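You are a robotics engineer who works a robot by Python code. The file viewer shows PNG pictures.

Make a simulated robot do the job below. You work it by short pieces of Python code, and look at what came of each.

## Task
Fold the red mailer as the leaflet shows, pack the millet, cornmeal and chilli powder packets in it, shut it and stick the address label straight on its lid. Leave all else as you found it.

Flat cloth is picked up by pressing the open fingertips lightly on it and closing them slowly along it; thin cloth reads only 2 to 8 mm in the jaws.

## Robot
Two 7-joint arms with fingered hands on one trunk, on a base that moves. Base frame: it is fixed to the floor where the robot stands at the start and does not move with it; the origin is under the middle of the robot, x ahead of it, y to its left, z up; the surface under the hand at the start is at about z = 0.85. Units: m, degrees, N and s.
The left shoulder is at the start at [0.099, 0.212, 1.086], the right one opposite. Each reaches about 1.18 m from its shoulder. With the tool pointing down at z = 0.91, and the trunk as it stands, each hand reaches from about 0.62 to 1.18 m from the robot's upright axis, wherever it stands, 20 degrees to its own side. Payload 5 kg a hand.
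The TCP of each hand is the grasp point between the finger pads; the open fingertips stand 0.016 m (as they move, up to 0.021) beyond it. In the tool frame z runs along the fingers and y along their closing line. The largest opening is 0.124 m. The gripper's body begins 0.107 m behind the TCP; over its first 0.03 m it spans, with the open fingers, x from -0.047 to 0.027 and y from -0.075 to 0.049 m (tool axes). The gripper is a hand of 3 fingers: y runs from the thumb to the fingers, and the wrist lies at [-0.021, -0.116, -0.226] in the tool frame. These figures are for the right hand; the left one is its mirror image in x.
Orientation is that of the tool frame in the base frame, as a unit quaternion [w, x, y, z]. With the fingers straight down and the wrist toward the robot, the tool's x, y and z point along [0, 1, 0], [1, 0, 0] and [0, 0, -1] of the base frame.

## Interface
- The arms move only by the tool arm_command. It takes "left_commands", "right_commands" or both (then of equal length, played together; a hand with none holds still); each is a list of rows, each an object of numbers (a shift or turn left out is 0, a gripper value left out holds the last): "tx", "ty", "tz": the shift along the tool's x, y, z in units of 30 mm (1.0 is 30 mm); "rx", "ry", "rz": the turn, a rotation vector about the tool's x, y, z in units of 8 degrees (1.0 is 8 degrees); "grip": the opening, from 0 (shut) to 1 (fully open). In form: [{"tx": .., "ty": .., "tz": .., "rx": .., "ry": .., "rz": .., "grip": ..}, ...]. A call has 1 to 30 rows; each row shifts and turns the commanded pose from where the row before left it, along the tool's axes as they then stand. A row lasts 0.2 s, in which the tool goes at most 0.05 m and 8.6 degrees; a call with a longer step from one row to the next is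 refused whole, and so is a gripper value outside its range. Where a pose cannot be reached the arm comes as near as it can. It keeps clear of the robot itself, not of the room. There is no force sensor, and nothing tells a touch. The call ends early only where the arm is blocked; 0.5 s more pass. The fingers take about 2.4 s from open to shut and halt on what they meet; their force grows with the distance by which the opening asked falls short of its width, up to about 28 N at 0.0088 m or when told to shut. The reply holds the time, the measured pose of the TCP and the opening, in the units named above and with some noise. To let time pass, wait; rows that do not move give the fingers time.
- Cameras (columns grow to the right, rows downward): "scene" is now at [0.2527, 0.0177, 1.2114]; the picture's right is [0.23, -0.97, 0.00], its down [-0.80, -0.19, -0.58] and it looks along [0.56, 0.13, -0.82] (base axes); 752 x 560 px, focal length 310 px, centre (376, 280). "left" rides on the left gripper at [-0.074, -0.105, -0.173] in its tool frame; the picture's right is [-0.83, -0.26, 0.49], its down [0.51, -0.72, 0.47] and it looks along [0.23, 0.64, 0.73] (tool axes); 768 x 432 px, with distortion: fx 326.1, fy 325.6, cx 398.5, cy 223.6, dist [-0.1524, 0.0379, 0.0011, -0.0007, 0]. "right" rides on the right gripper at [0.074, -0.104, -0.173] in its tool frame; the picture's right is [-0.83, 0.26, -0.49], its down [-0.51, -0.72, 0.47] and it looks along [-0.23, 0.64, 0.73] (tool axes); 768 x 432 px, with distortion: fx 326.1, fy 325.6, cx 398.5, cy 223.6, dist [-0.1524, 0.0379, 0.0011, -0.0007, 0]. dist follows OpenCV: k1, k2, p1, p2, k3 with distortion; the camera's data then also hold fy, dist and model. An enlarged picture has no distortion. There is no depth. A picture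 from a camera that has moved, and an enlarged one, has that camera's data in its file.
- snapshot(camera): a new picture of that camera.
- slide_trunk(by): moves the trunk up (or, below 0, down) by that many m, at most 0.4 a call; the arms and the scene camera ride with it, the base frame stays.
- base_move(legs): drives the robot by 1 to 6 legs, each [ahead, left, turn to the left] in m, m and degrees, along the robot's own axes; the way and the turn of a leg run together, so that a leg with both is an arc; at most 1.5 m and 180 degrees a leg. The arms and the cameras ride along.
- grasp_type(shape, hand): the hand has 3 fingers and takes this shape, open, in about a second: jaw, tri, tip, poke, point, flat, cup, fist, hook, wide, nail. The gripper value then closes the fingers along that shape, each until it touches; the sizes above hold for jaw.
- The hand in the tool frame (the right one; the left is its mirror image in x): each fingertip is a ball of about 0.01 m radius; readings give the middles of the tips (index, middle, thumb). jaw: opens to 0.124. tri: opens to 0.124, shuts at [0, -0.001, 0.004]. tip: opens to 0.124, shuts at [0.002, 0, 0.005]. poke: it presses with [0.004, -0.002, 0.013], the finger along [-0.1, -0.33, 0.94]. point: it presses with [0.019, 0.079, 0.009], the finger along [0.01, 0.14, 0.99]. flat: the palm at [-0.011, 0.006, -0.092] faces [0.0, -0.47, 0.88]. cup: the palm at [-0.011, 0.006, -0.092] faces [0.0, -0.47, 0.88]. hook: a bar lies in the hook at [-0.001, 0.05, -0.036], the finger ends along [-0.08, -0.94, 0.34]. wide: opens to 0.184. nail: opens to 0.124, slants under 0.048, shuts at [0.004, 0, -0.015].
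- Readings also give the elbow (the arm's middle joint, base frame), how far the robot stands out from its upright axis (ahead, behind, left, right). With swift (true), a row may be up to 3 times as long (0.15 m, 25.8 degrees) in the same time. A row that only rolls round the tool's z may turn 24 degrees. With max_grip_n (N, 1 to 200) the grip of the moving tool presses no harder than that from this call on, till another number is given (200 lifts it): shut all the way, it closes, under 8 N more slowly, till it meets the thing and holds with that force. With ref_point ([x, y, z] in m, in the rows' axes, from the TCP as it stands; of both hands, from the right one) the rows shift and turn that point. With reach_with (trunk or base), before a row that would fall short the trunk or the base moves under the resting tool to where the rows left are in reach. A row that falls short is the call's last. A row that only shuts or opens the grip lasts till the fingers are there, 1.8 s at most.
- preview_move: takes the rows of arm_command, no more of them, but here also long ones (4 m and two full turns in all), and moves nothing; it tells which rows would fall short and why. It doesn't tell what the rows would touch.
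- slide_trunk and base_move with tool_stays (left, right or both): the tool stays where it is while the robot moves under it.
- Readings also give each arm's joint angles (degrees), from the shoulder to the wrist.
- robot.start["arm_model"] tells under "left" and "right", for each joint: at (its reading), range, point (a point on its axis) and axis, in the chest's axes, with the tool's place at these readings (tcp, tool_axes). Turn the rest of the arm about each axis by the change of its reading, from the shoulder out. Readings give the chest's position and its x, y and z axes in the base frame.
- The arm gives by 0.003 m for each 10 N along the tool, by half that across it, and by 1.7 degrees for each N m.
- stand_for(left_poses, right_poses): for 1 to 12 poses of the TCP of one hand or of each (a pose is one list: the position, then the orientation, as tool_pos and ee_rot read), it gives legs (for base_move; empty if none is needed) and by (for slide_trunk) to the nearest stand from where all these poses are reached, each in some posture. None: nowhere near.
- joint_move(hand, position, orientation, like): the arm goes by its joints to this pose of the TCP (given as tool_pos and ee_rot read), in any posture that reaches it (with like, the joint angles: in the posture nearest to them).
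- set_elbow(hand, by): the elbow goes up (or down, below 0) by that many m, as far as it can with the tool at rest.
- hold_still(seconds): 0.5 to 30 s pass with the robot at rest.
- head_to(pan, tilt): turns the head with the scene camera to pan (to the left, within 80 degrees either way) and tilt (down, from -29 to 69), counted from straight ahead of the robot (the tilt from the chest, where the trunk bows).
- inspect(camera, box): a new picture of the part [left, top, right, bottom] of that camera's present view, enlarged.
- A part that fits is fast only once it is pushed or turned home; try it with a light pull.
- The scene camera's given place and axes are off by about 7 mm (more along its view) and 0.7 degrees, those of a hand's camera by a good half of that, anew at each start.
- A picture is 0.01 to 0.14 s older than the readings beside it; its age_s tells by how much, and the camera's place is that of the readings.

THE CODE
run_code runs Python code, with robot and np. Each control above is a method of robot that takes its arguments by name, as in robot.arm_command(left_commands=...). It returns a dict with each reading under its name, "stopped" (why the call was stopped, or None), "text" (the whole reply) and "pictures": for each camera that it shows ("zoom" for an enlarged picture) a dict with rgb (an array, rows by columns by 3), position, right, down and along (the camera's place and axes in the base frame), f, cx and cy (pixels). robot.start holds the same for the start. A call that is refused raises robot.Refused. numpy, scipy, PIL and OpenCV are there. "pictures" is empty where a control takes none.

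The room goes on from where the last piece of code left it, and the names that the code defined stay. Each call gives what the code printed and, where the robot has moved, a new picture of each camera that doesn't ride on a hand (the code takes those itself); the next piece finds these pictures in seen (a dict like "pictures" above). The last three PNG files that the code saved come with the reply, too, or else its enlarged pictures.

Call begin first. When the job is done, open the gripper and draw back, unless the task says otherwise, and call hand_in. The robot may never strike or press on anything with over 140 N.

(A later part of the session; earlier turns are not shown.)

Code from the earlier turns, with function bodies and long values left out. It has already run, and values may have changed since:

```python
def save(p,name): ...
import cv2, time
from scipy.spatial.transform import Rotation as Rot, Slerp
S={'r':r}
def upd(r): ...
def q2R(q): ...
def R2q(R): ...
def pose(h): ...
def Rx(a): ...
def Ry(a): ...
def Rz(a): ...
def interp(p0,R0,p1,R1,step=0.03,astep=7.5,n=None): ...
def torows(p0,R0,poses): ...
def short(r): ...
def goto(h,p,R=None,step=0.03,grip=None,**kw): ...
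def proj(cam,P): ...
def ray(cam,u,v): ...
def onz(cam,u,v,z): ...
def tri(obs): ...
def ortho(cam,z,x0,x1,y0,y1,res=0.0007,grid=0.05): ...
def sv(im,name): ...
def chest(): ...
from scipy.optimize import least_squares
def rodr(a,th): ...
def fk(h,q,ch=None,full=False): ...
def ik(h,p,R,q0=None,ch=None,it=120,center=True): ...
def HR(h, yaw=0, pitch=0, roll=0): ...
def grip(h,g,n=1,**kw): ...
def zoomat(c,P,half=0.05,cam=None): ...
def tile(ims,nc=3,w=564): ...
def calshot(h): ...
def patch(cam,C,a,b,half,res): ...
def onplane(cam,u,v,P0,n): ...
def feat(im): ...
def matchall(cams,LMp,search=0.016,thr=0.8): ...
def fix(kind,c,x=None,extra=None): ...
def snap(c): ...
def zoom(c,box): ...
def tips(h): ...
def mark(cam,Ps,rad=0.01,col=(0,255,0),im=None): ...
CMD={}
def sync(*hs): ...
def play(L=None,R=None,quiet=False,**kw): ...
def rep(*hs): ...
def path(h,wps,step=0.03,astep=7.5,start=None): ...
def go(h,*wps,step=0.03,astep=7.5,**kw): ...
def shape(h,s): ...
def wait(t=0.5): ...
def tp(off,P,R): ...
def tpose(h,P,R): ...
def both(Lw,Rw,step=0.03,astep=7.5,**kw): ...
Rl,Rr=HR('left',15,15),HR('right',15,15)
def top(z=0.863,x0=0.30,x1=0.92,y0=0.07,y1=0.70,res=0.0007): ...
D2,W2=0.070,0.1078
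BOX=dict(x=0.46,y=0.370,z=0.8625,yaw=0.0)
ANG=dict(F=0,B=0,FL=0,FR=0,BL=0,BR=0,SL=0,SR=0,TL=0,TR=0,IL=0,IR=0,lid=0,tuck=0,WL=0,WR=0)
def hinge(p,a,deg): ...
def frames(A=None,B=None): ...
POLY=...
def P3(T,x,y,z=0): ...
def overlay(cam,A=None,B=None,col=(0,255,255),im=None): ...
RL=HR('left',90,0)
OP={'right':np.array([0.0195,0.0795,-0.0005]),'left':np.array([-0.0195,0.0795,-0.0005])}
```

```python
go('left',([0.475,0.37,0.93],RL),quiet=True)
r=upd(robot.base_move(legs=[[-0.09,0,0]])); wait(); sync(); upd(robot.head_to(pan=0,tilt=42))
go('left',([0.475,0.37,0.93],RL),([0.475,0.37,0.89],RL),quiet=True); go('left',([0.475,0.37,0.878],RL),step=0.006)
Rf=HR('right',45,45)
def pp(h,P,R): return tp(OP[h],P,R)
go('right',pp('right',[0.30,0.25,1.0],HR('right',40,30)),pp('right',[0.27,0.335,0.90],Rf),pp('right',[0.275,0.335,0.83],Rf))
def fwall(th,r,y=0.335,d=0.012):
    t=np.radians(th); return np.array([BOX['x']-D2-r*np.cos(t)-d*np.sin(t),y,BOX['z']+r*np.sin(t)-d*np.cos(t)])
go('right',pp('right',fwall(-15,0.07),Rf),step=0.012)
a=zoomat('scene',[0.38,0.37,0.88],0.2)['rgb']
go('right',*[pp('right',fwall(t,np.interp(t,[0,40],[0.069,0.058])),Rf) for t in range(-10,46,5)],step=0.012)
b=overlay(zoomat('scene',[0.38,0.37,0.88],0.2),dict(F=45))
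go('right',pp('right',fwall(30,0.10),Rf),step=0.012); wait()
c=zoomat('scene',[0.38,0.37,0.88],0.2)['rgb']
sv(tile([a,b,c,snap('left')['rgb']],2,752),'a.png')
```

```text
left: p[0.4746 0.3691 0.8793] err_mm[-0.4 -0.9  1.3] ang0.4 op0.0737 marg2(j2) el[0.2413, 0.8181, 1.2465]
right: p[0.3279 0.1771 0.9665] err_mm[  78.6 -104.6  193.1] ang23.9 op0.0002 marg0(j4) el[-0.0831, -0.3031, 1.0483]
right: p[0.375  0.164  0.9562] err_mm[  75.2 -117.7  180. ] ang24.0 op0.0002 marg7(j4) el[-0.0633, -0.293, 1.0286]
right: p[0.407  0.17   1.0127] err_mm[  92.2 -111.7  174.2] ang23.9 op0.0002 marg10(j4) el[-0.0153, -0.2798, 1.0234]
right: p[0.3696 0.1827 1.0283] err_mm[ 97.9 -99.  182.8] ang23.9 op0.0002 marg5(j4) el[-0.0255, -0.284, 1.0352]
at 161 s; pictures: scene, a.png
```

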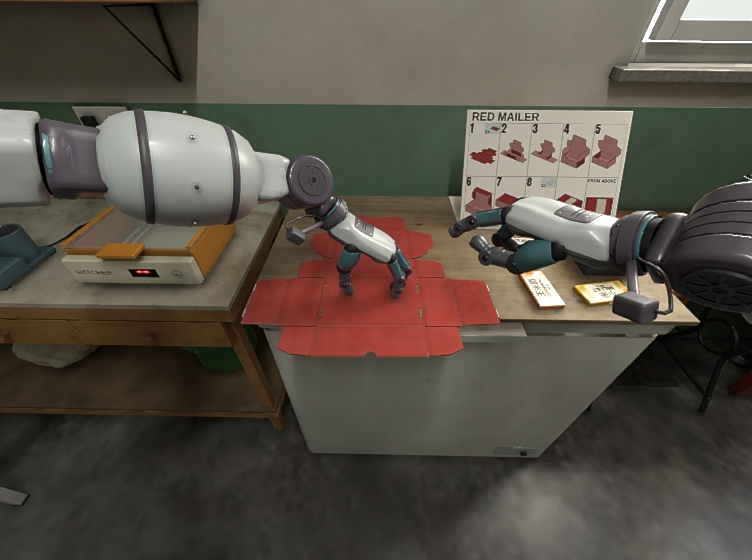

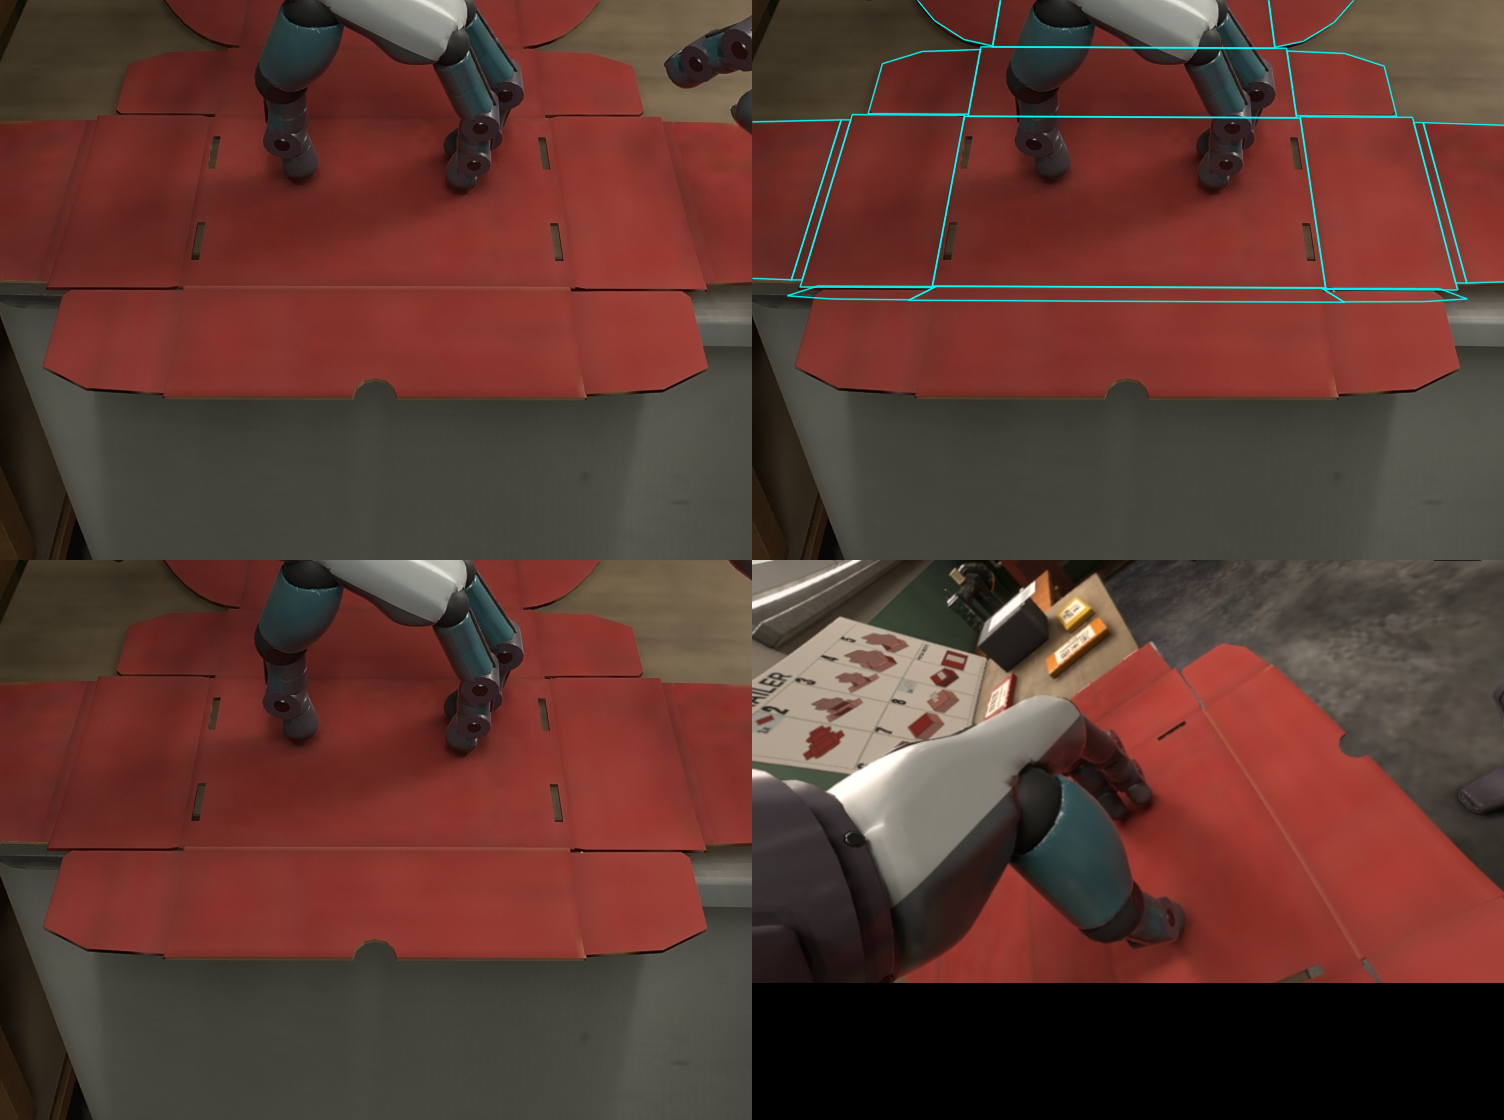

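```python
def check(h,ps,verbose=True):
    q=S['r'][h+'_joint angles']; worst=None
    for i,w in enumerate(ps):
        s=ik(h,w[0],w[1],q0=q,it=30); q=s['q']
        if worst is None or (s['ep'],-s['marg'])>(worst[1]['ep'],-worst[1]['marg']): worst=(i,s)
    if verbose: print('check',h,len(ps),worst)
    return worst
def play(L=None,R=None,quiet=False,tol=0.015,prev=True,**kw):
    P={h:list(x) for h,x in(('left',L),('right',R)) if x}
    n=max(len(x) for x in P.values())
    for h in P: P[h]+= [P[h][-1][:2]]*(n-len(P[h]))
    for i in range(0,n,30):
        a={h+'_commands':torows(*CMD[h],P[h][i:i+30]) for h in P}
        r=upd(robot.arm_command(**a,**kw))
        for h in P: CMD[h]=tuple(P[h][i:i+30][-1][:2])
        first=[l for l in r['text'].split('\n') if 'short' in l or 'row' in l or 'block' in l]
        bad=[h for h in P if np.linalg.norm(pose(h)[0]-CMD[h][0])>tol or np.degrees(Rot.from_matrix(pose(h)[1].T@CMD[h][1]).magnitude())>6]
        if r['stopped'] or bad or first:
            print('STOPPED',r['stopped'],first); rep(*P.keys()); sync(*P.keys()); raise RuntimeError('stopped')
    if not quiet: rep(*P.keys())
    return r
sync('right')
ps=path('right',[pp('right',[0.33,0.22,0.95],Rf),pp('right',[0.285,0.30,0.88],Rf),pp('right',[0.28,0.335,0.83],Rf)])
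check('right',ps)
print(robot.preview_move(right_commands=torows(*CMD['right'],ps))['text'])
```

```text
check right 13 (1, {'q': array([ 49.,  75., -24., 141.,  46., -35.,  35.]), 'ep': 0.0, 'ea': 0.0, 'marg': 3.0, 'el': array([-0.09, -0.31,  1.06]), 'wr': array([0.19, 0.03, 1.11])})
every row is in reach
right fingertips at the last pose, as now bent (base frame): [[0.279, 0.334, 0.83], [0.225, 0.233, 0.817], [0.24, 0.301, 0.823]]
at 161 s; pictures: scene
```

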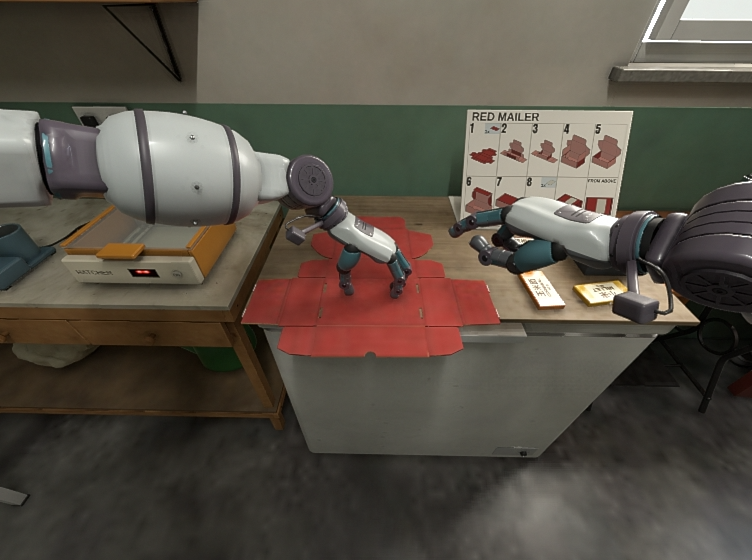

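```python
play(R=ps)
go('right',pp('right',fwall(-15,0.07),Rf),step=0.012)
a=zoomat('scene',[0.38,0.37,0.88],0.2)['rgb']
go('right',*[pp('right',fwall(t,np.interp(t,[0,40],[0.069,0.058])),Rf) for t in range(-10,46,5)],step=0.012)
b=overlay(zoomat('scene',[0.38,0.37,0.88],0.2),dict(F=45)); l1=snap('left')
go('right',pp('right',fwall(30,0.10),Rf),step=0.012); wait()
c=zoomat('scene',[0.38,0.37,0.88],0.2)['rgb']
sv(tile([a,b,c,overlay(snap('left'),dict(F=20))],2,752),'a.png')
```

```text
right: p[0.2539 0.2824 0.7752] err_mm[-0.4  0.7  1.8] ang0.3 op0.0002 marg10(j4) el[-0.2008, -0.2295, 0.888]
right: p[0.3001 0.2827 0.7772] err_mm[0.3 1.  1. ] ang0.2 op0.0002 marg14(j4) el[-0.1548, -0.23, 0.8877]
right: p[0.3129 0.2826 0.839 ] err_mm[-1.9  0.9  0.5] ang0.6 op0.0002 marg10(j4) el[-0.1211, -0.2489, 0.919]
right: p[0.2706 0.2819 0.8466] err_mm[-1.1  0.2  1.1] ang0.3 op0.1189 marg5(j4) el[-0.1575, -0.2525, 0.9203]
at 170 s; pictures: scene, a.png
```

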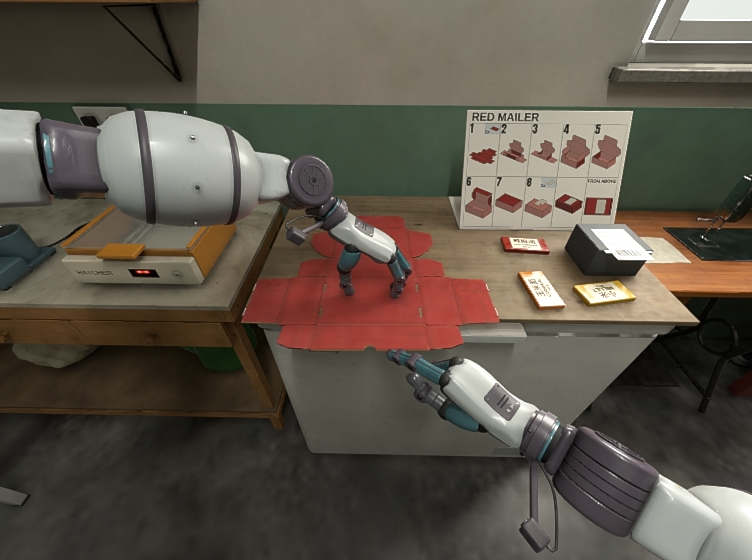

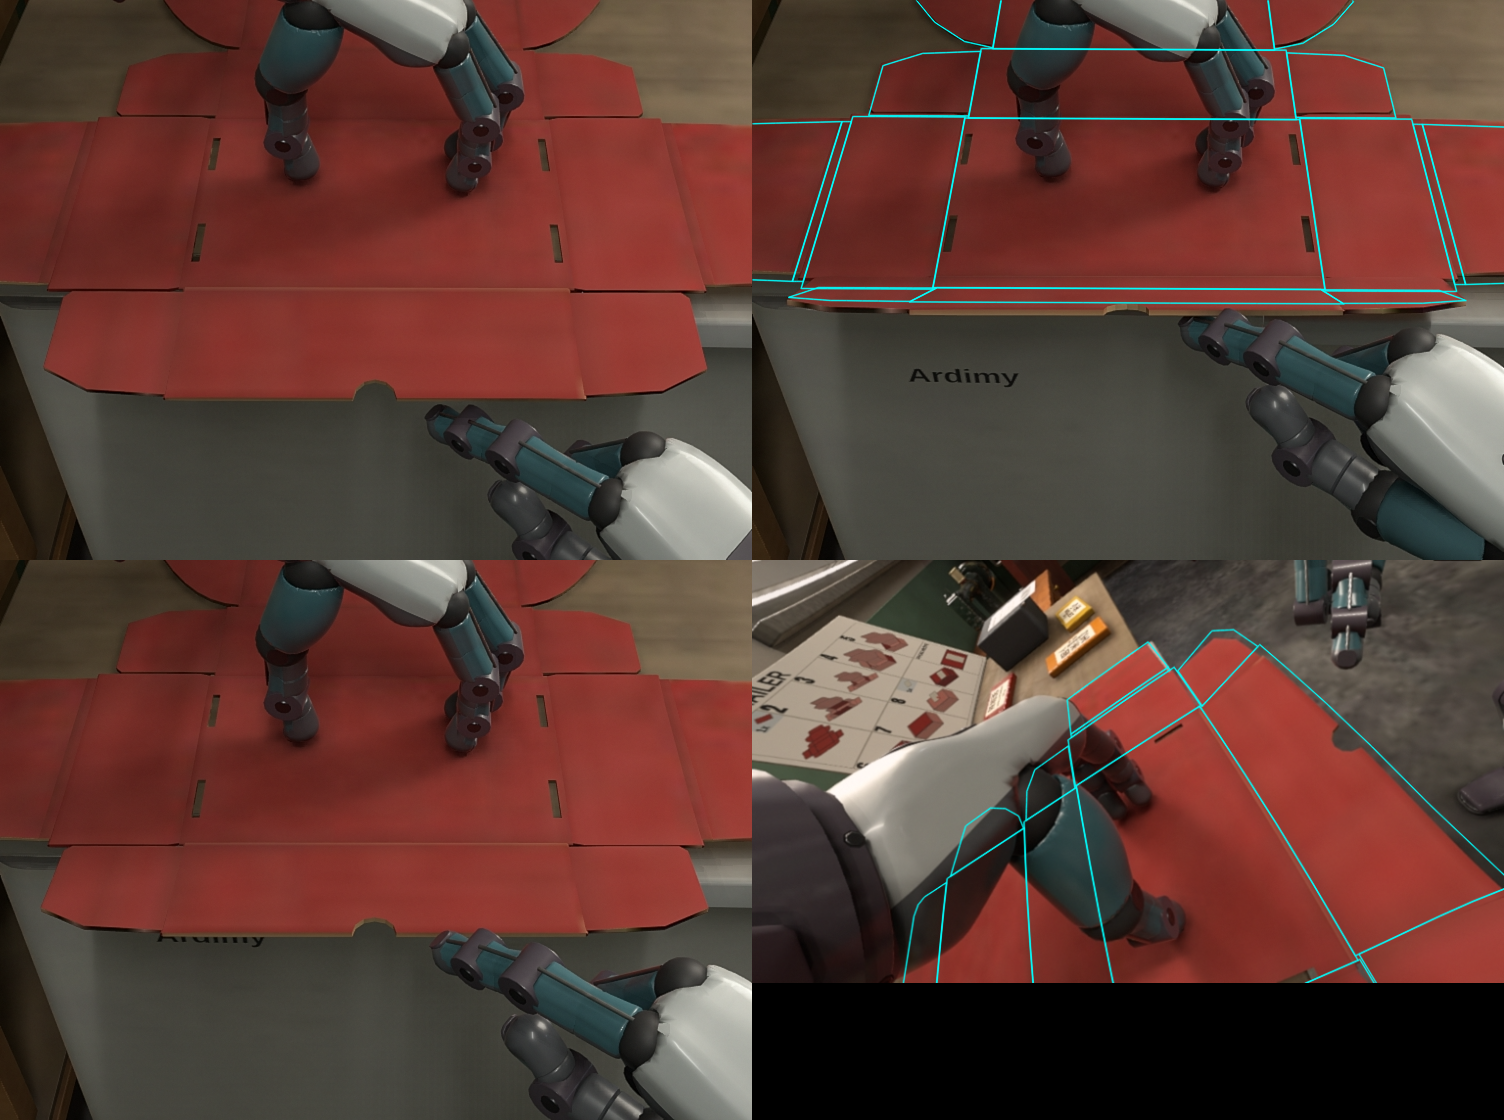

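```python
def fit(obs,free,apply=True):
    x0=np.array([BOX[k] if k in BOX else ANG[k] for k in free],float); sc=np.array([0.001 if k in('x','y','z') else 1. for k in free])
    def res(x):
        d=dict(zip(free,x*sc)); F=frames({k:v for k,v in d.items() if k in ANG},{k:v for k,v in d.items() if k in BOX})
        return np.concatenate([proj(c,P3(F[k],*q))[0]-[u,v] for c,k,q,u,v in obs]+[(x-x0/sc)*0.01])
    so=least_squares(res,x0/sc); d=dict(zip(free,so.x*sc))
    print({k:round(float(v),4 if k in'xyz' else 1) for k,v in d.items()},'res',np.round(so.fun[:2*len(obs)],0))
    if apply:
        for k,v in d.items(): (BOX if k in BOX else ANG)[k]=float(v)
    return d
BOX['x']=0.463
go('left',([0.475,0.37,0.875],RL),step=0.006)
go('right',pp('right',fwall(0,0.10),Rf),pp('right',fwall(-5,0.07),Rf),step=0.015,quiet=True)
go('right',*[pp('right',fwall(t,np.interp(t,[0,40],[0.069,0.058])),Rf) for t in range(0,101,10)],step=0.012)
b=overlay(zoomat('scene',[0.40,0.37,0.88],0.2),dict(F=95)); l1=overlay(snap('left'),dict(F=95))
go('right',*[pp('right',fwall(t,0.058),Rf) for t in range(90,39,-10)],step=0.012); wait()
c=overlay(zoomat('scene',[0.40,0.37,0.88],0.2),dict(F=62))
sv(tile([b,l1,c,overlay(snap('left'),dict(F=62))],2,752),'a.png')
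```

```text
left: p[0.4729 0.3694 0.8812] err_mm[-2.1 -0.6  6.2] ang0.3 op0.0745 marg2(j2) el[0.24, 0.8189, 1.2457]
right: p[0.365  0.2837 0.8665] err_mm[-0.5  2.   1.4] ang0.4 op0.0003 marg13(j4) el[-0.0661, -0.2505, 0.9332]
right: p[0.3162 0.2819 0.8335] err_mm[ 1.1  0.2 -0.5] ang0.3 op0.0003 marg10(j4) el[-0.1216, -0.2452, 0.9124]
at 178 s; pictures: scene, a.png
```

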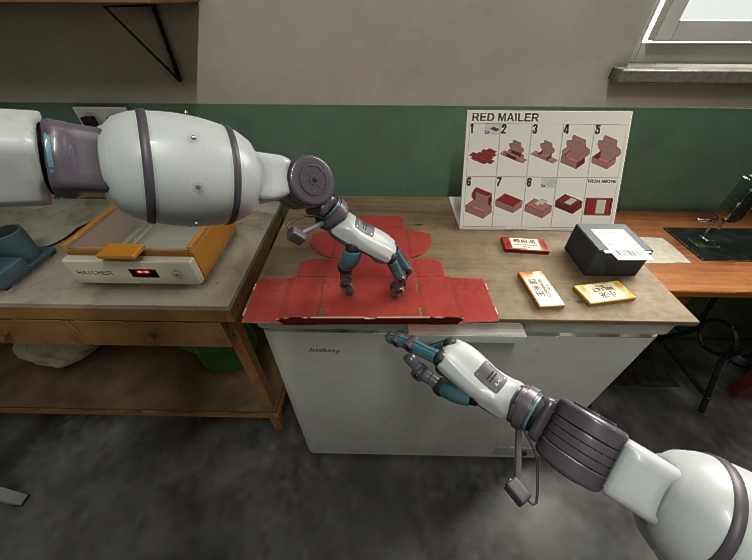

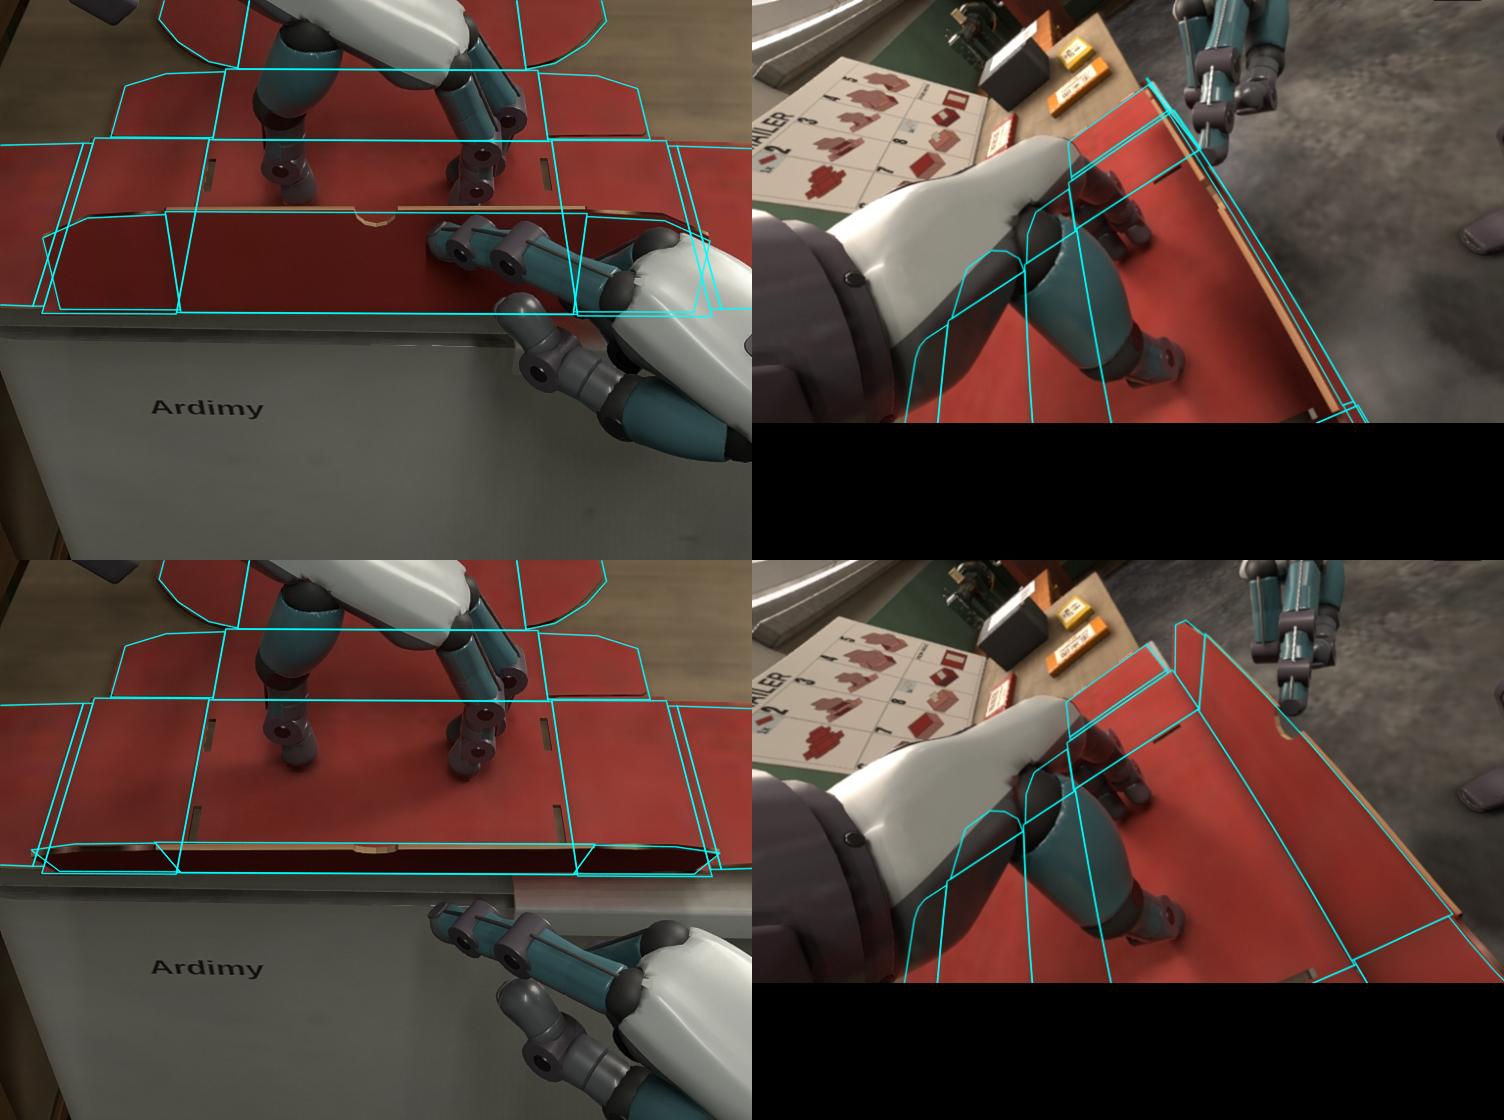

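```python
ANG['F']=61
cp,cR=chest(); print(cp,S['r']['robot x, y, heading'])
def HRL(h,yaw,pitch,lean): return Ry(-lean)@HR(h,yaw,pitch)   # lean>0: top of the hand leans toward the robot
OJ=np.array([-0.003,0.047,0.005])
for dx in(0,0.06,0.10):
    ch=(cp+[dx,0,0],cR); print('dx',dx)
    for P,R in[([0.79,0.36,0.89],HR('right',0,-25)),([0.79,0.36,0.89],HR('right',25,-25)),([0.72,0.36,1.03],HR('right',25,-10)),([0.46,0.36,1.10],HR('right',25,20)),([0.46,0.36,1.10],HR('right',40,0))]:
        print(' R',P,ik('right',*tp(OJ,P,R),ch=ch,q0=[88,48,-56,107,43,-79,50]))
    for P,R in[([0.385,0.37,0.878],HRL('left',90,0,0)),([0.45,0.37,0.878],HRL('left',90,0,35))]:
        print(' L',P,ik('left',np.array(P),R,ch=ch), ik('left',np.array(P),R,ch=ch,q0=[80,55,-45,120,100,-70,-30]))
print(S['r']['left_joint angles'])
```

```text
[-0.1857  0.3602  1.1934] [-0.2556, 0.3614, 0.2]
dx 0
 R [0.79, 0.36, 0.89] {'q': array([119., -10., -66.,   5.,  62., -78.,  15.]), 'ep': 0.0056, 'ea': 0.3, 'marg': 3.0, 'el': array([0.3 , 0.26, 1.18]), 'wr': array([0.73, 0.34, 1.17])}
 R [0.79, 0.36, 0.89] {'q': array([119.,  -8., -65.,   7.,  67., -78., -11.]), 'ep': 0.0121, 'ea': 0.6, 'marg': 5.0, 'el': array([0.3 , 0.24, 1.18]), 'wr': array([0.74, 0.32, 1.17])}
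 R [0.72, 0.36, 1.03] {'q': array([119.,  21., -72.,  67.,  72., -79.,  20.]), 'ep': 0.0, 'ea': 0.0, 'marg': 36.0, 'el': array([0.29, 0.01, 1.18]), 'wr': array([0.62, 0.29, 1.29])}
 R [0.46, 0.36, 1.1] {'q': array([107.,  45., -63., 132.,  46., -78.,  57.]), 'ep': 0.0, 'ea': 0.0, 'marg': 12.0, 'el': array([ 0.19, -0.17,  1.11]), 'wr': array([0.26, 0.25, 1.26])}
 R [0.46, 0.36, 1.1] {'q': array([118.,  43., -68., 117.,  77., -78.,  34.]), 'ep': 0.0, 'ea': 0.0, 'marg': 27.0, 'el': array([ 0.21, -0.15,  1.18]), 'wr': array([0.35, 0.24, 1.33])}
 L [0.385, 0.37, 0.878] {'q': array([-47., 140.,  65., 110., 115., -38., -36.]), 'ep': 0.0, 'ea': 0.0, 'marg': 7.0, 'el': array([0.21, 0.86, 1.25]), 'wr': array([0.41, 0.49, 1.1 ])} {'q': array([ 93.,  40., -64., 110.,  89., -70., -28.]), 'ep': 0.0, 'ea': 0.0, 'marg': 34.0, 'el': array([0.18, 0.86, 1.01]), 'wr': array([0.41, 0.49, 1.1 ])}
 L [0.45, 0.37, 0.878] {'q': array([-46., 138.,  60., 120.,  46., -26.,   5.]), 'ep': 0.0, 'ea': 0.0, 'marg': 9.0, 'el': array([0.2 , 0.87, 1.25]), 'wr': array([0.34, 0.49, 1.07])} {'q': array([ 83.,  42., -59., 120.,  55., -58., -33.]), 'ep': 0.0, 'ea': 0.0, 'marg': 24.0, 'el': array([0.14, 0.87, 0.97]), 'wr': array([0.34, 0.49, 1.07])}
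dx 0.06
 R [0.79, 0.36, 0.89] {'q': array([115.,  10., -78.,  48.,  71., -85.,  37.]), 'ep': 0.0, 'ea': 0.0, 'marg': 30.0, 'el': array([0.37, 0.1 , 1.14]), 'wr': array([0.74, 0.34, 1.17])}
 R [0.79, 0.36, 0.89] {'q': array([115.,  10., -77.,  45.,  75., -82.,   9.]), 'ep': 0.0, 'ea': 0.0, 'marg': 33.0, 'el': array([0.37, 0.1 , 1.14]), 'wr': array([0.75, 0.32, 1.17])}
 R [0.72, 0.36, 1.03] {'q': array([119.,  26., -75.,  81.,  73., -80.,  28.]), 'ep': 0.0, 'ea': 0.0, 'marg': 35.0, 'el': array([ 0.34, -0.03,  1.18]), 'wr': array([0.62, 0.29, 1.29])}
 R [0.46, 0.36, 1.1] {'q': array([110.,  47., -66., 140.,  46., -81.,  64.]), 'ep': 0.0, 'ea': 0.0, 'marg': 4.0, 'el': array([ 0.24, -0.18,  1.13]), 'wr': array([0.26, 0.25, 1.26])}
 R [0.46, 0.36, 1.1] {'q': array([120.,  45., -68., 125.,  78., -79.,  40.]), 'ep': 0.0, 'ea': 0.0, 'marg': 19.0, 'el': array([ 0.25, -0.17,  1.19]), 'wr': array([0.35, 0.24, 1.33])}
 L [0.385, 0.37, 0.878] {'q': array([-45., 137.,  62., 119., 108., -35., -27.]), 'ep': 0.0, 'ea': 0.0, 'marg': 10.0, 'el': array([0.26, 0.87, 1.26]), 'wr': array([0.41, 0.49, 1.1 ])} {'q': array([ 91.,  43., -64., 119.,  86., -69., -22.]), 'ep': 0.0, 'ea': 0.0, 'marg': 25.0, 'el': array([0.22, 0.88, 1.01]), 'wr': array([0.41, 0.49, 1.1 ])}
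 L [0.45, 0.37, 0.878] {'q': array([-45., 136.,  59., 128.,  37., -31.,  14.]), 'ep': 0.0, 'ea': 0.0, 'marg': 11.0, 'el': array([0.25, 0.88, 1.25]), 'wr': array([0.34, 0.49, 1.07])} {'q': array([ 81.,  44., -60., 128.,  50., -60., -27.]), 'ep': 0.0, 'ea': 0.0, 'marg': 16.0, 'el': array([0.18, 0.88, 0.96]), 'wr': array([0.34, 0.49, 1.07])}
dx 0.1
 R [0.79, 0.36, 0.89] {'q': array([116.,  15., -82.,  61.,  74., -85.,  45.]), 'ep': 0.0, 'ea': 0.0, 'marg': 30.0, 'el': array([0.4 , 0.06, 1.15]), 'wr': array([0.74, 0.34, 1.17])}
 R [0.79, 0.36, 0.89] {'q': array([115.,  16., -80.,  58.,  77., -83.,  17.]), 'ep': 0.0, 'ea': 0.0, 'marg': 32.0, 'el': array([0.4 , 0.05, 1.14]), 'wr': array([0.75, 0.32, 1.17])}
 R [0.72, 0.36, 1.03] {'q': array([120.,  30., -76.,  89.,  74., -81.,  33.]), 'ep': 0.0, 'ea': 0.0, 'marg': 34.0, 'el': array([ 0.37, -0.06,  1.18]), 'wr': array([0.62, 0.29, 1.29])}
 R [0.46, 0.36, 1.1] {'q': array([114.,  48., -68., 144.,  48., -83.,  68.]), 'ep': 0.0036, 'ea': 0.5, 'marg': 0.0, 'el': array([ 0.28, -0.18,  1.15]), 'wr': array([0.26, 0.25, 1.26])}
 R [0.46, 0.36, 1.1] {'q': array([121.,  47., -68., 131.,  79., -80.,  45.]), 'ep': 0.0, 'ea': 0.0, 'marg': 13.0, 'el': array([ 0.28, -0.18,  1.2 ]), 'wr': array([0.35, 0.24, 1.33])}
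 L [0.385, 0.37, 0.878] {'q': array([-44., 136.,  61., 125., 102., -33., -20.]), 'ep': 0.0, 'ea': 0.0, 'marg': 11.0, 'el': array([0.29, 0.88, 1.26]), 'wr': array([0.41, 0.49, 1.1 ])} {'q': array([ 89.,  45., -64., 125.,  84., -69., -18.]), 'ep': 0.0, 'ea': 0.0, 'marg': 19.0, 'el': array([0.25, 0.89, 1.  ]), 'wr': array([0.41, 0.49, 1.1 ])}
 L [0.45, 0.37, 0.878] {'q': array([-45., 135.,  58., 134.,  32., -34.,  20.]), 'ep': 0.0, 'ea': 0.0, 'marg': 10.0, 'el': array([0.29, 0.89, 1.25]), 'wr': array([0.34, 0.49, 1.07])} {'q': array([ 79.,  46., -60., 134.,  47., -62., -23.]), 'ep': 0.0, 'ea': 0.0, 'marg': 10.0, 'el': array([0.21, 0.89, 0.96]), 'wr': array([0.34, 0.49, 1.07])}
[-47.8, 145.5, 64.8, 95.1, 127.1, -42.0, -50.0]
at 178 s; pictures: none, as the robot has not moved
```

```python
go('right',pp('right',[0.30,0.28,0.93],Rf),pp('right',[0.42,0.15,1.04],HR('right',45,20)),([0.55,0.10,1.05],HR('right',30,0)),quiet=True)
go('left',([0.475,0.40,1.08],RL),([0.42,0.55,1.12],HR('left',60,0)),quiet=True)
s=ik('left',*CMD['left'],q0=[90,55,-50,115,100,-75,0]); print(s)
r=upd(robot.joint_move(hand='left',position=CMD['left'][0].tolist(),orientation=R2q(CMD['left'][1]),like=s['q'].tolist())); print(r['stopped'],r['left_joint angles'])
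r=upd(robot.base_move(legs=[[0.07,0,0]]))
shape('left','tip'); grip('left',0.7); shape('right','jaw'); grip('right',0.6); wait(); sync(); rep()
print(S['r']['left_fingertips'],S['r']['right_fingertips'])
upd(robot.head_to(pan=0,tilt=42))
c=zoomat('scene',[0.45,0.37,0.88],0.2); save({'rgb':overlay(c)},'a.png')
```

```text
{'q': array([112.,  58., -58., 111.,  99., -78.,  -6.]), 'ep': 0.0, 'ea': 0.0, 'marg': 33.0, 'el': array([0.11, 0.96, 1.16]), 'wr': array([0.38, 0.66, 1.35])}
None [110.9, 56.7, -55.3, 111.2, 98.0, -79.6, -5.6]
left: p[0.4904 0.5493 1.1192] err_mm[0. 0. 0.] ang0.0 op0.0877 marg33(j4) el[0.1873, 0.956, 1.1491]
right: p[0.6188 0.1003 1.0506] err_mm[0. 0. 0.] ang0.0 op0.0745 marg33(j6) el[0.2097, -0.2052, 1.0727]
[[0.0003, 0.0533, 0.0053], [0.0125, -0.0031, -0.0568], [0.0006, -0.0551, 0.0047]] [[0.0088, 0.0477, 0.0052], [-0.0146, 0.047, 0.0048], [-0.0003, -0.0488, 0.0035]]
at 202 s; pictures: scene, a.png
```

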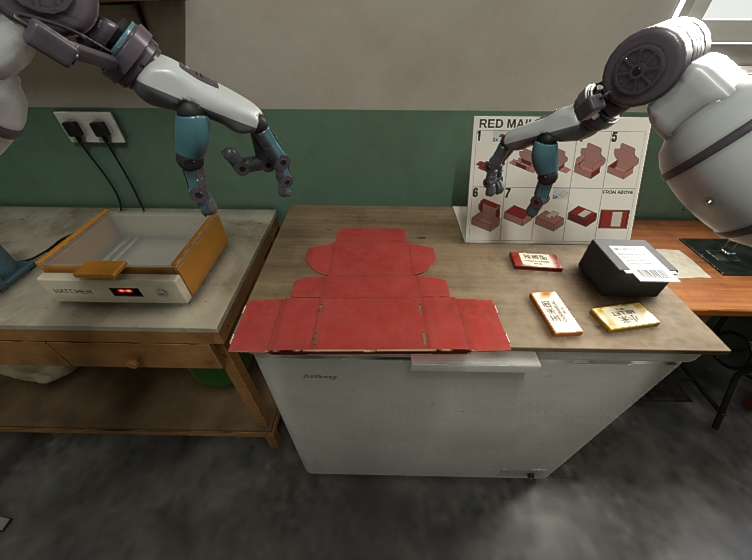

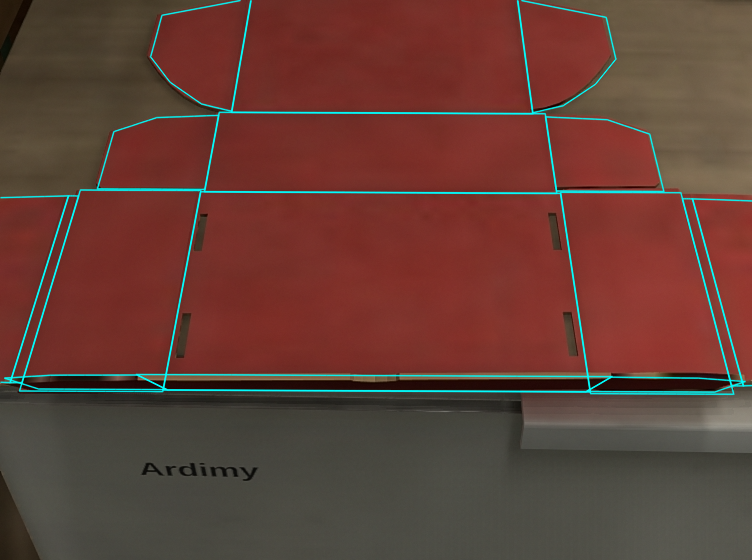

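```python
SL_={'BL':(0.0357,0.1022),'FL':(-0.0357,0.1022),'BR':(0.0357,-0.1022),'FR':(-0.0357,-0.1022)}
fit([(c,'base',SL_[k],*uv) for k,uv in dict(BL=(202,232),FL=(184,335),BR=(554,231),FR=(570,334)).items()],['x','y','yaw'])
RL=HR('left',90,0)
go('left',([0.42,0.37,0.98],RL),([0.415,0.37,0.895],RL),quiet=True)
go('left',([0.41,0.37,0.885],RL),([0.381,0.37,0.885],RL),step=0.006)
BOX['x']=0.448
Rh=HR('right',20,-25)
OJ=np.array([-0.003,0.047,0.005])
go('right',tp(OJ,[0.75,0.30,1.02],Rh),tp(OJ,[0.815,0.37,0.95],Rh),tp(OJ,[0.815,0.37,0.90],Rh))
ims=[overlay(zoomat('scene',[0.55,0.37,0.88],0.3))]
for z in(0.879,0.877,0.875):
    go('left',([0.384,0.37,z],RL),step=0.004); ims.append(overlay(zoomat('scene',[0.55,0.37,0.88],0.3)))
sv(tile(ims,2,752),'a.png'); save({'rgb':overlay(snap('right'))},'b.png')
```

```text
{'x': 0.4644, 'y': 0.3704, 'yaw': 0.5} res [-1.  1. -0. -1.  1.  1.  0. -1.]
left: p[0.3804 0.369  0.886 ] err_mm[-0.6 -1.   1. ] ang0.2 op0.0878 marg22(j4) el[0.2305, 0.8867, 1.0225]
right: p[0.7778 0.3599 0.9238] err_mm[ 1.9  0.9 -0.6] ang0.1 op0.0745 marg27(j2) el[0.3801, 0.1459, 1.1237]
left: p[0.3827 0.3696 0.8792] err_mm[-1.3 -0.4  0.2] ang0.0 op0.0832 marg23(j4) el[0.2263, 0.8885, 1.0245]
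left: p[0.3821 0.3701 0.8779] err_mm[-1.9  0.1  0.9] ang0.1 op0.0829 marg23(j4) el[0.2284, 0.8877, 1.0235]
left: p[0.3822 0.3701 0.8763] err_mm[-1.8  0.1  1.3] ang0.2 op0.0869 marg23(j4) el[0.2249, 0.8835, 1.0216]
at 213 s; pictures: scene, a.png, b.png
```

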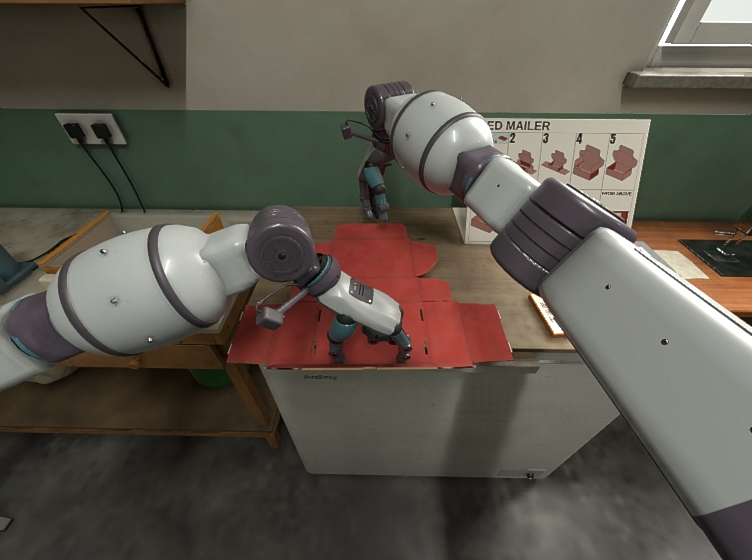

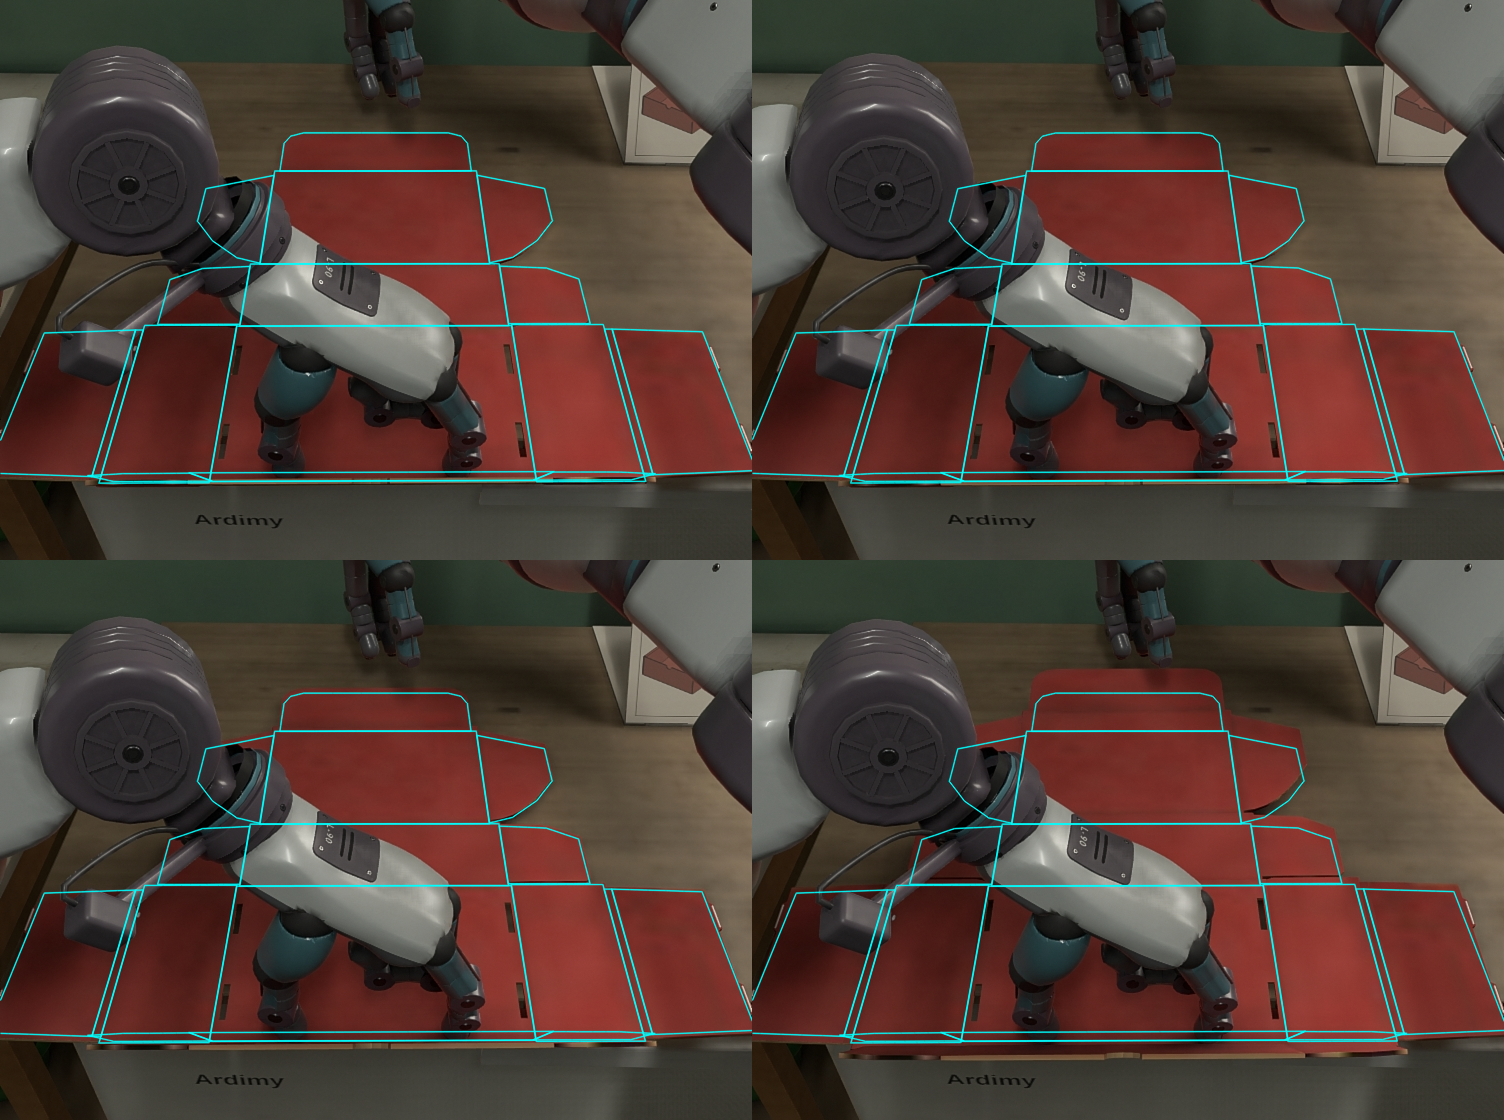

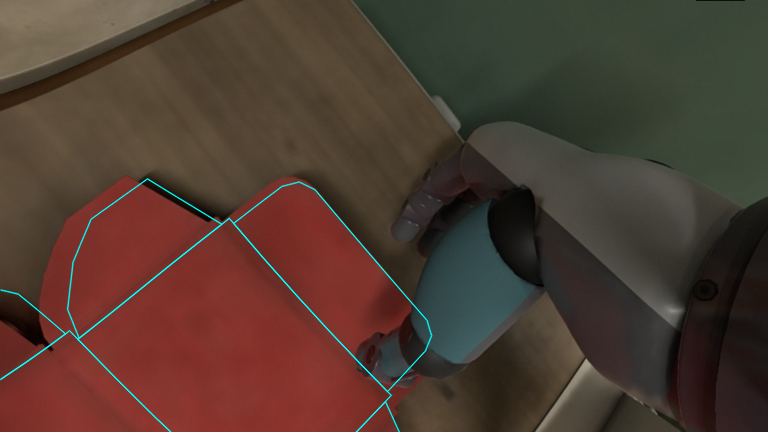

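```python
go('right',tp(OJ,[0.815,0.37,0.877],Rh),step=0.01,quiet=True)
go('left',([0.384,0.37,0.874],RL),step=0.004)
go('right',tp(OJ,[0.780,0.37,0.877],Rh),step=0.008)
a=snap('right')['rgb']; b=overlay(zoomat('scene',[0.55,0.37,0.88],0.3))
go('left',([0.386,0.37,0.879],RL),([0.40,0.37,0.882],RL),([0.44,0.37,0.882],RL),([0.455,0.37,0.880],RL),step=0.008)
c=snap('right')['rgb']; d=overlay(zoomat('scene',[0.55,0.37,0.88],0.3))
sv(tile([a,c,b,d],2,752),'a.png')
```

```text
left: p[0.3816 0.371  0.8755] err_mm[-2.4  1.   1.5] ang0.1 op0.0834 marg23(j4) el[0.2288, 0.8839, 1.0208]
right: p[0.7412 0.3597 0.9027] err_mm[0.3 0.7 1.3] ang0.2 op0.0745 marg25(j6) el[0.371, 0.1038, 1.0871]
left: p[0.4525 0.37   0.8813] err_mm[-2.5  0.   1.3] ang0.2 op0.0861 marg34(j4) el[0.2489, 0.8592, 1.0279]
at 218 s; pictures: scene, a.png
```

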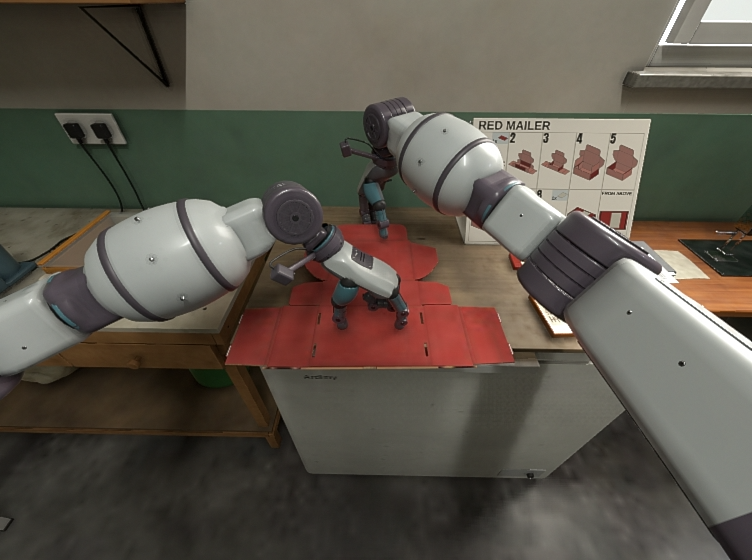

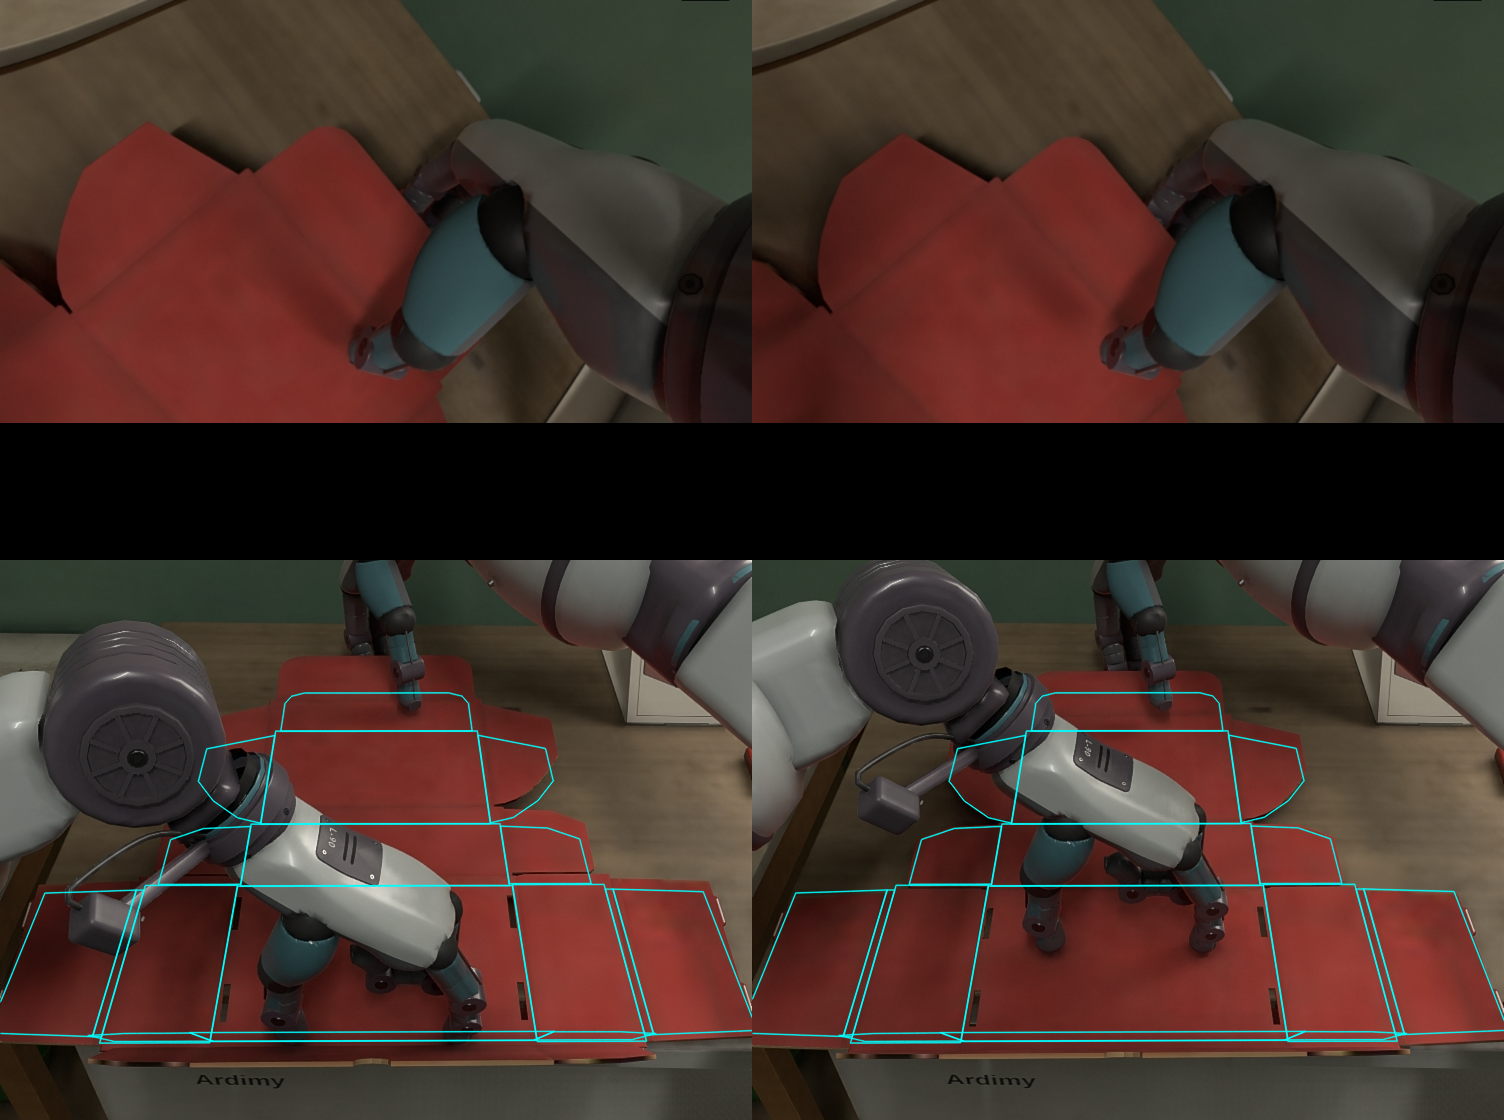

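```python
BOX['x']=0.442
OT=np.array([0,0,0.005])
RL2=HRL('left',90,0,32)
go('left',tp(OT,[0.465,0.37,0.878],RL),tp(OT,[0.465,0.37,0.878],RL2),quiet=True)
go('left',tp(OT,[0.465,0.37,0.869],RL2),step=0.004); print(tips('left').round(4))
def hookpose(tb,rin=0.050):
    el=min(tb,28+0.13*(tb-28)); A=dict(B=tb,lid=0.7*el,tuck=0.2*el); F=frames(A)
    P=P3(F['tuck'],0.275+rin,0,-0.012); phi=tb+0.9*el
    return tp(OJ,P,HR('right',np.interp(phi,[40,110],[20,35]),np.interp(phi,[50,120],[-25,8]))),A
ps=[hookpose(t,np.interp(t,[5,30],[0.058,0.046]))[0] for t in range(6,51,4)]
print(CMD['right'][0],[p[0].round(3) for p in ps])
check('right',path('right',ps+[hookpose(t,0.046)[0] for t in range(54,92,4)]))
go('right',*ps,step=0.02)
A=hookpose(50)[1]
sv(tile([overlay(snap('right'),A),overlay(snap('left'),A),overlay(zoomat('scene',[0.55,0.37,0.95],0.3),A)],2,752),'a.png')
```

```text
left: p[0.4606 0.3701 0.8805] err_mm[-1.8  0.1  7.3] ang0.3 op0.0857 marg17(j4) el[0.209, 0.8987, 1.0145]
[[0.4637 0.3167 0.8774]
 [0.4409 0.3734 0.9352]
 [0.4645 0.4246 0.8784]]
[0.74093201 0.35897295 0.9013946 ] [array([0.734, 0.362, 0.918]), array([0.727, 0.362, 0.945]), array([0.718, 0.362, 0.971]), array([0.705, 0.362, 0.996]), array([0.691, 0.362, 1.019]), array([0.674, 0.36 , 1.04 ]), array([0.657, 0.359, 1.054]), array([0.643, 0.358, 1.065]), array([0.629, 0.357, 1.076]), array([0.613, 0.356, 1.085]), array([0.597, 0.355, 1.094]), array([0.581, 0.353, 1.101])]
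check right 22 (21, {'q': array([125.,  49., -76., 135.,  68., -73.,  55.]), 'ep': 0.0, 'ea': 0.0, 'marg': 9.0, 'el': array([ 0.24, -0.19,  1.22]), 'wr': array([0.29, 0.24, 1.31])})
right: p[0.5808 0.3525 1.1027] err_mm[ 0.2 -1.   1.8] ang0.6 op0.0744 marg13(j6) el[0.3442, -0.0214, 1.1142]
at 225 s; pictures: scene, a.png
```

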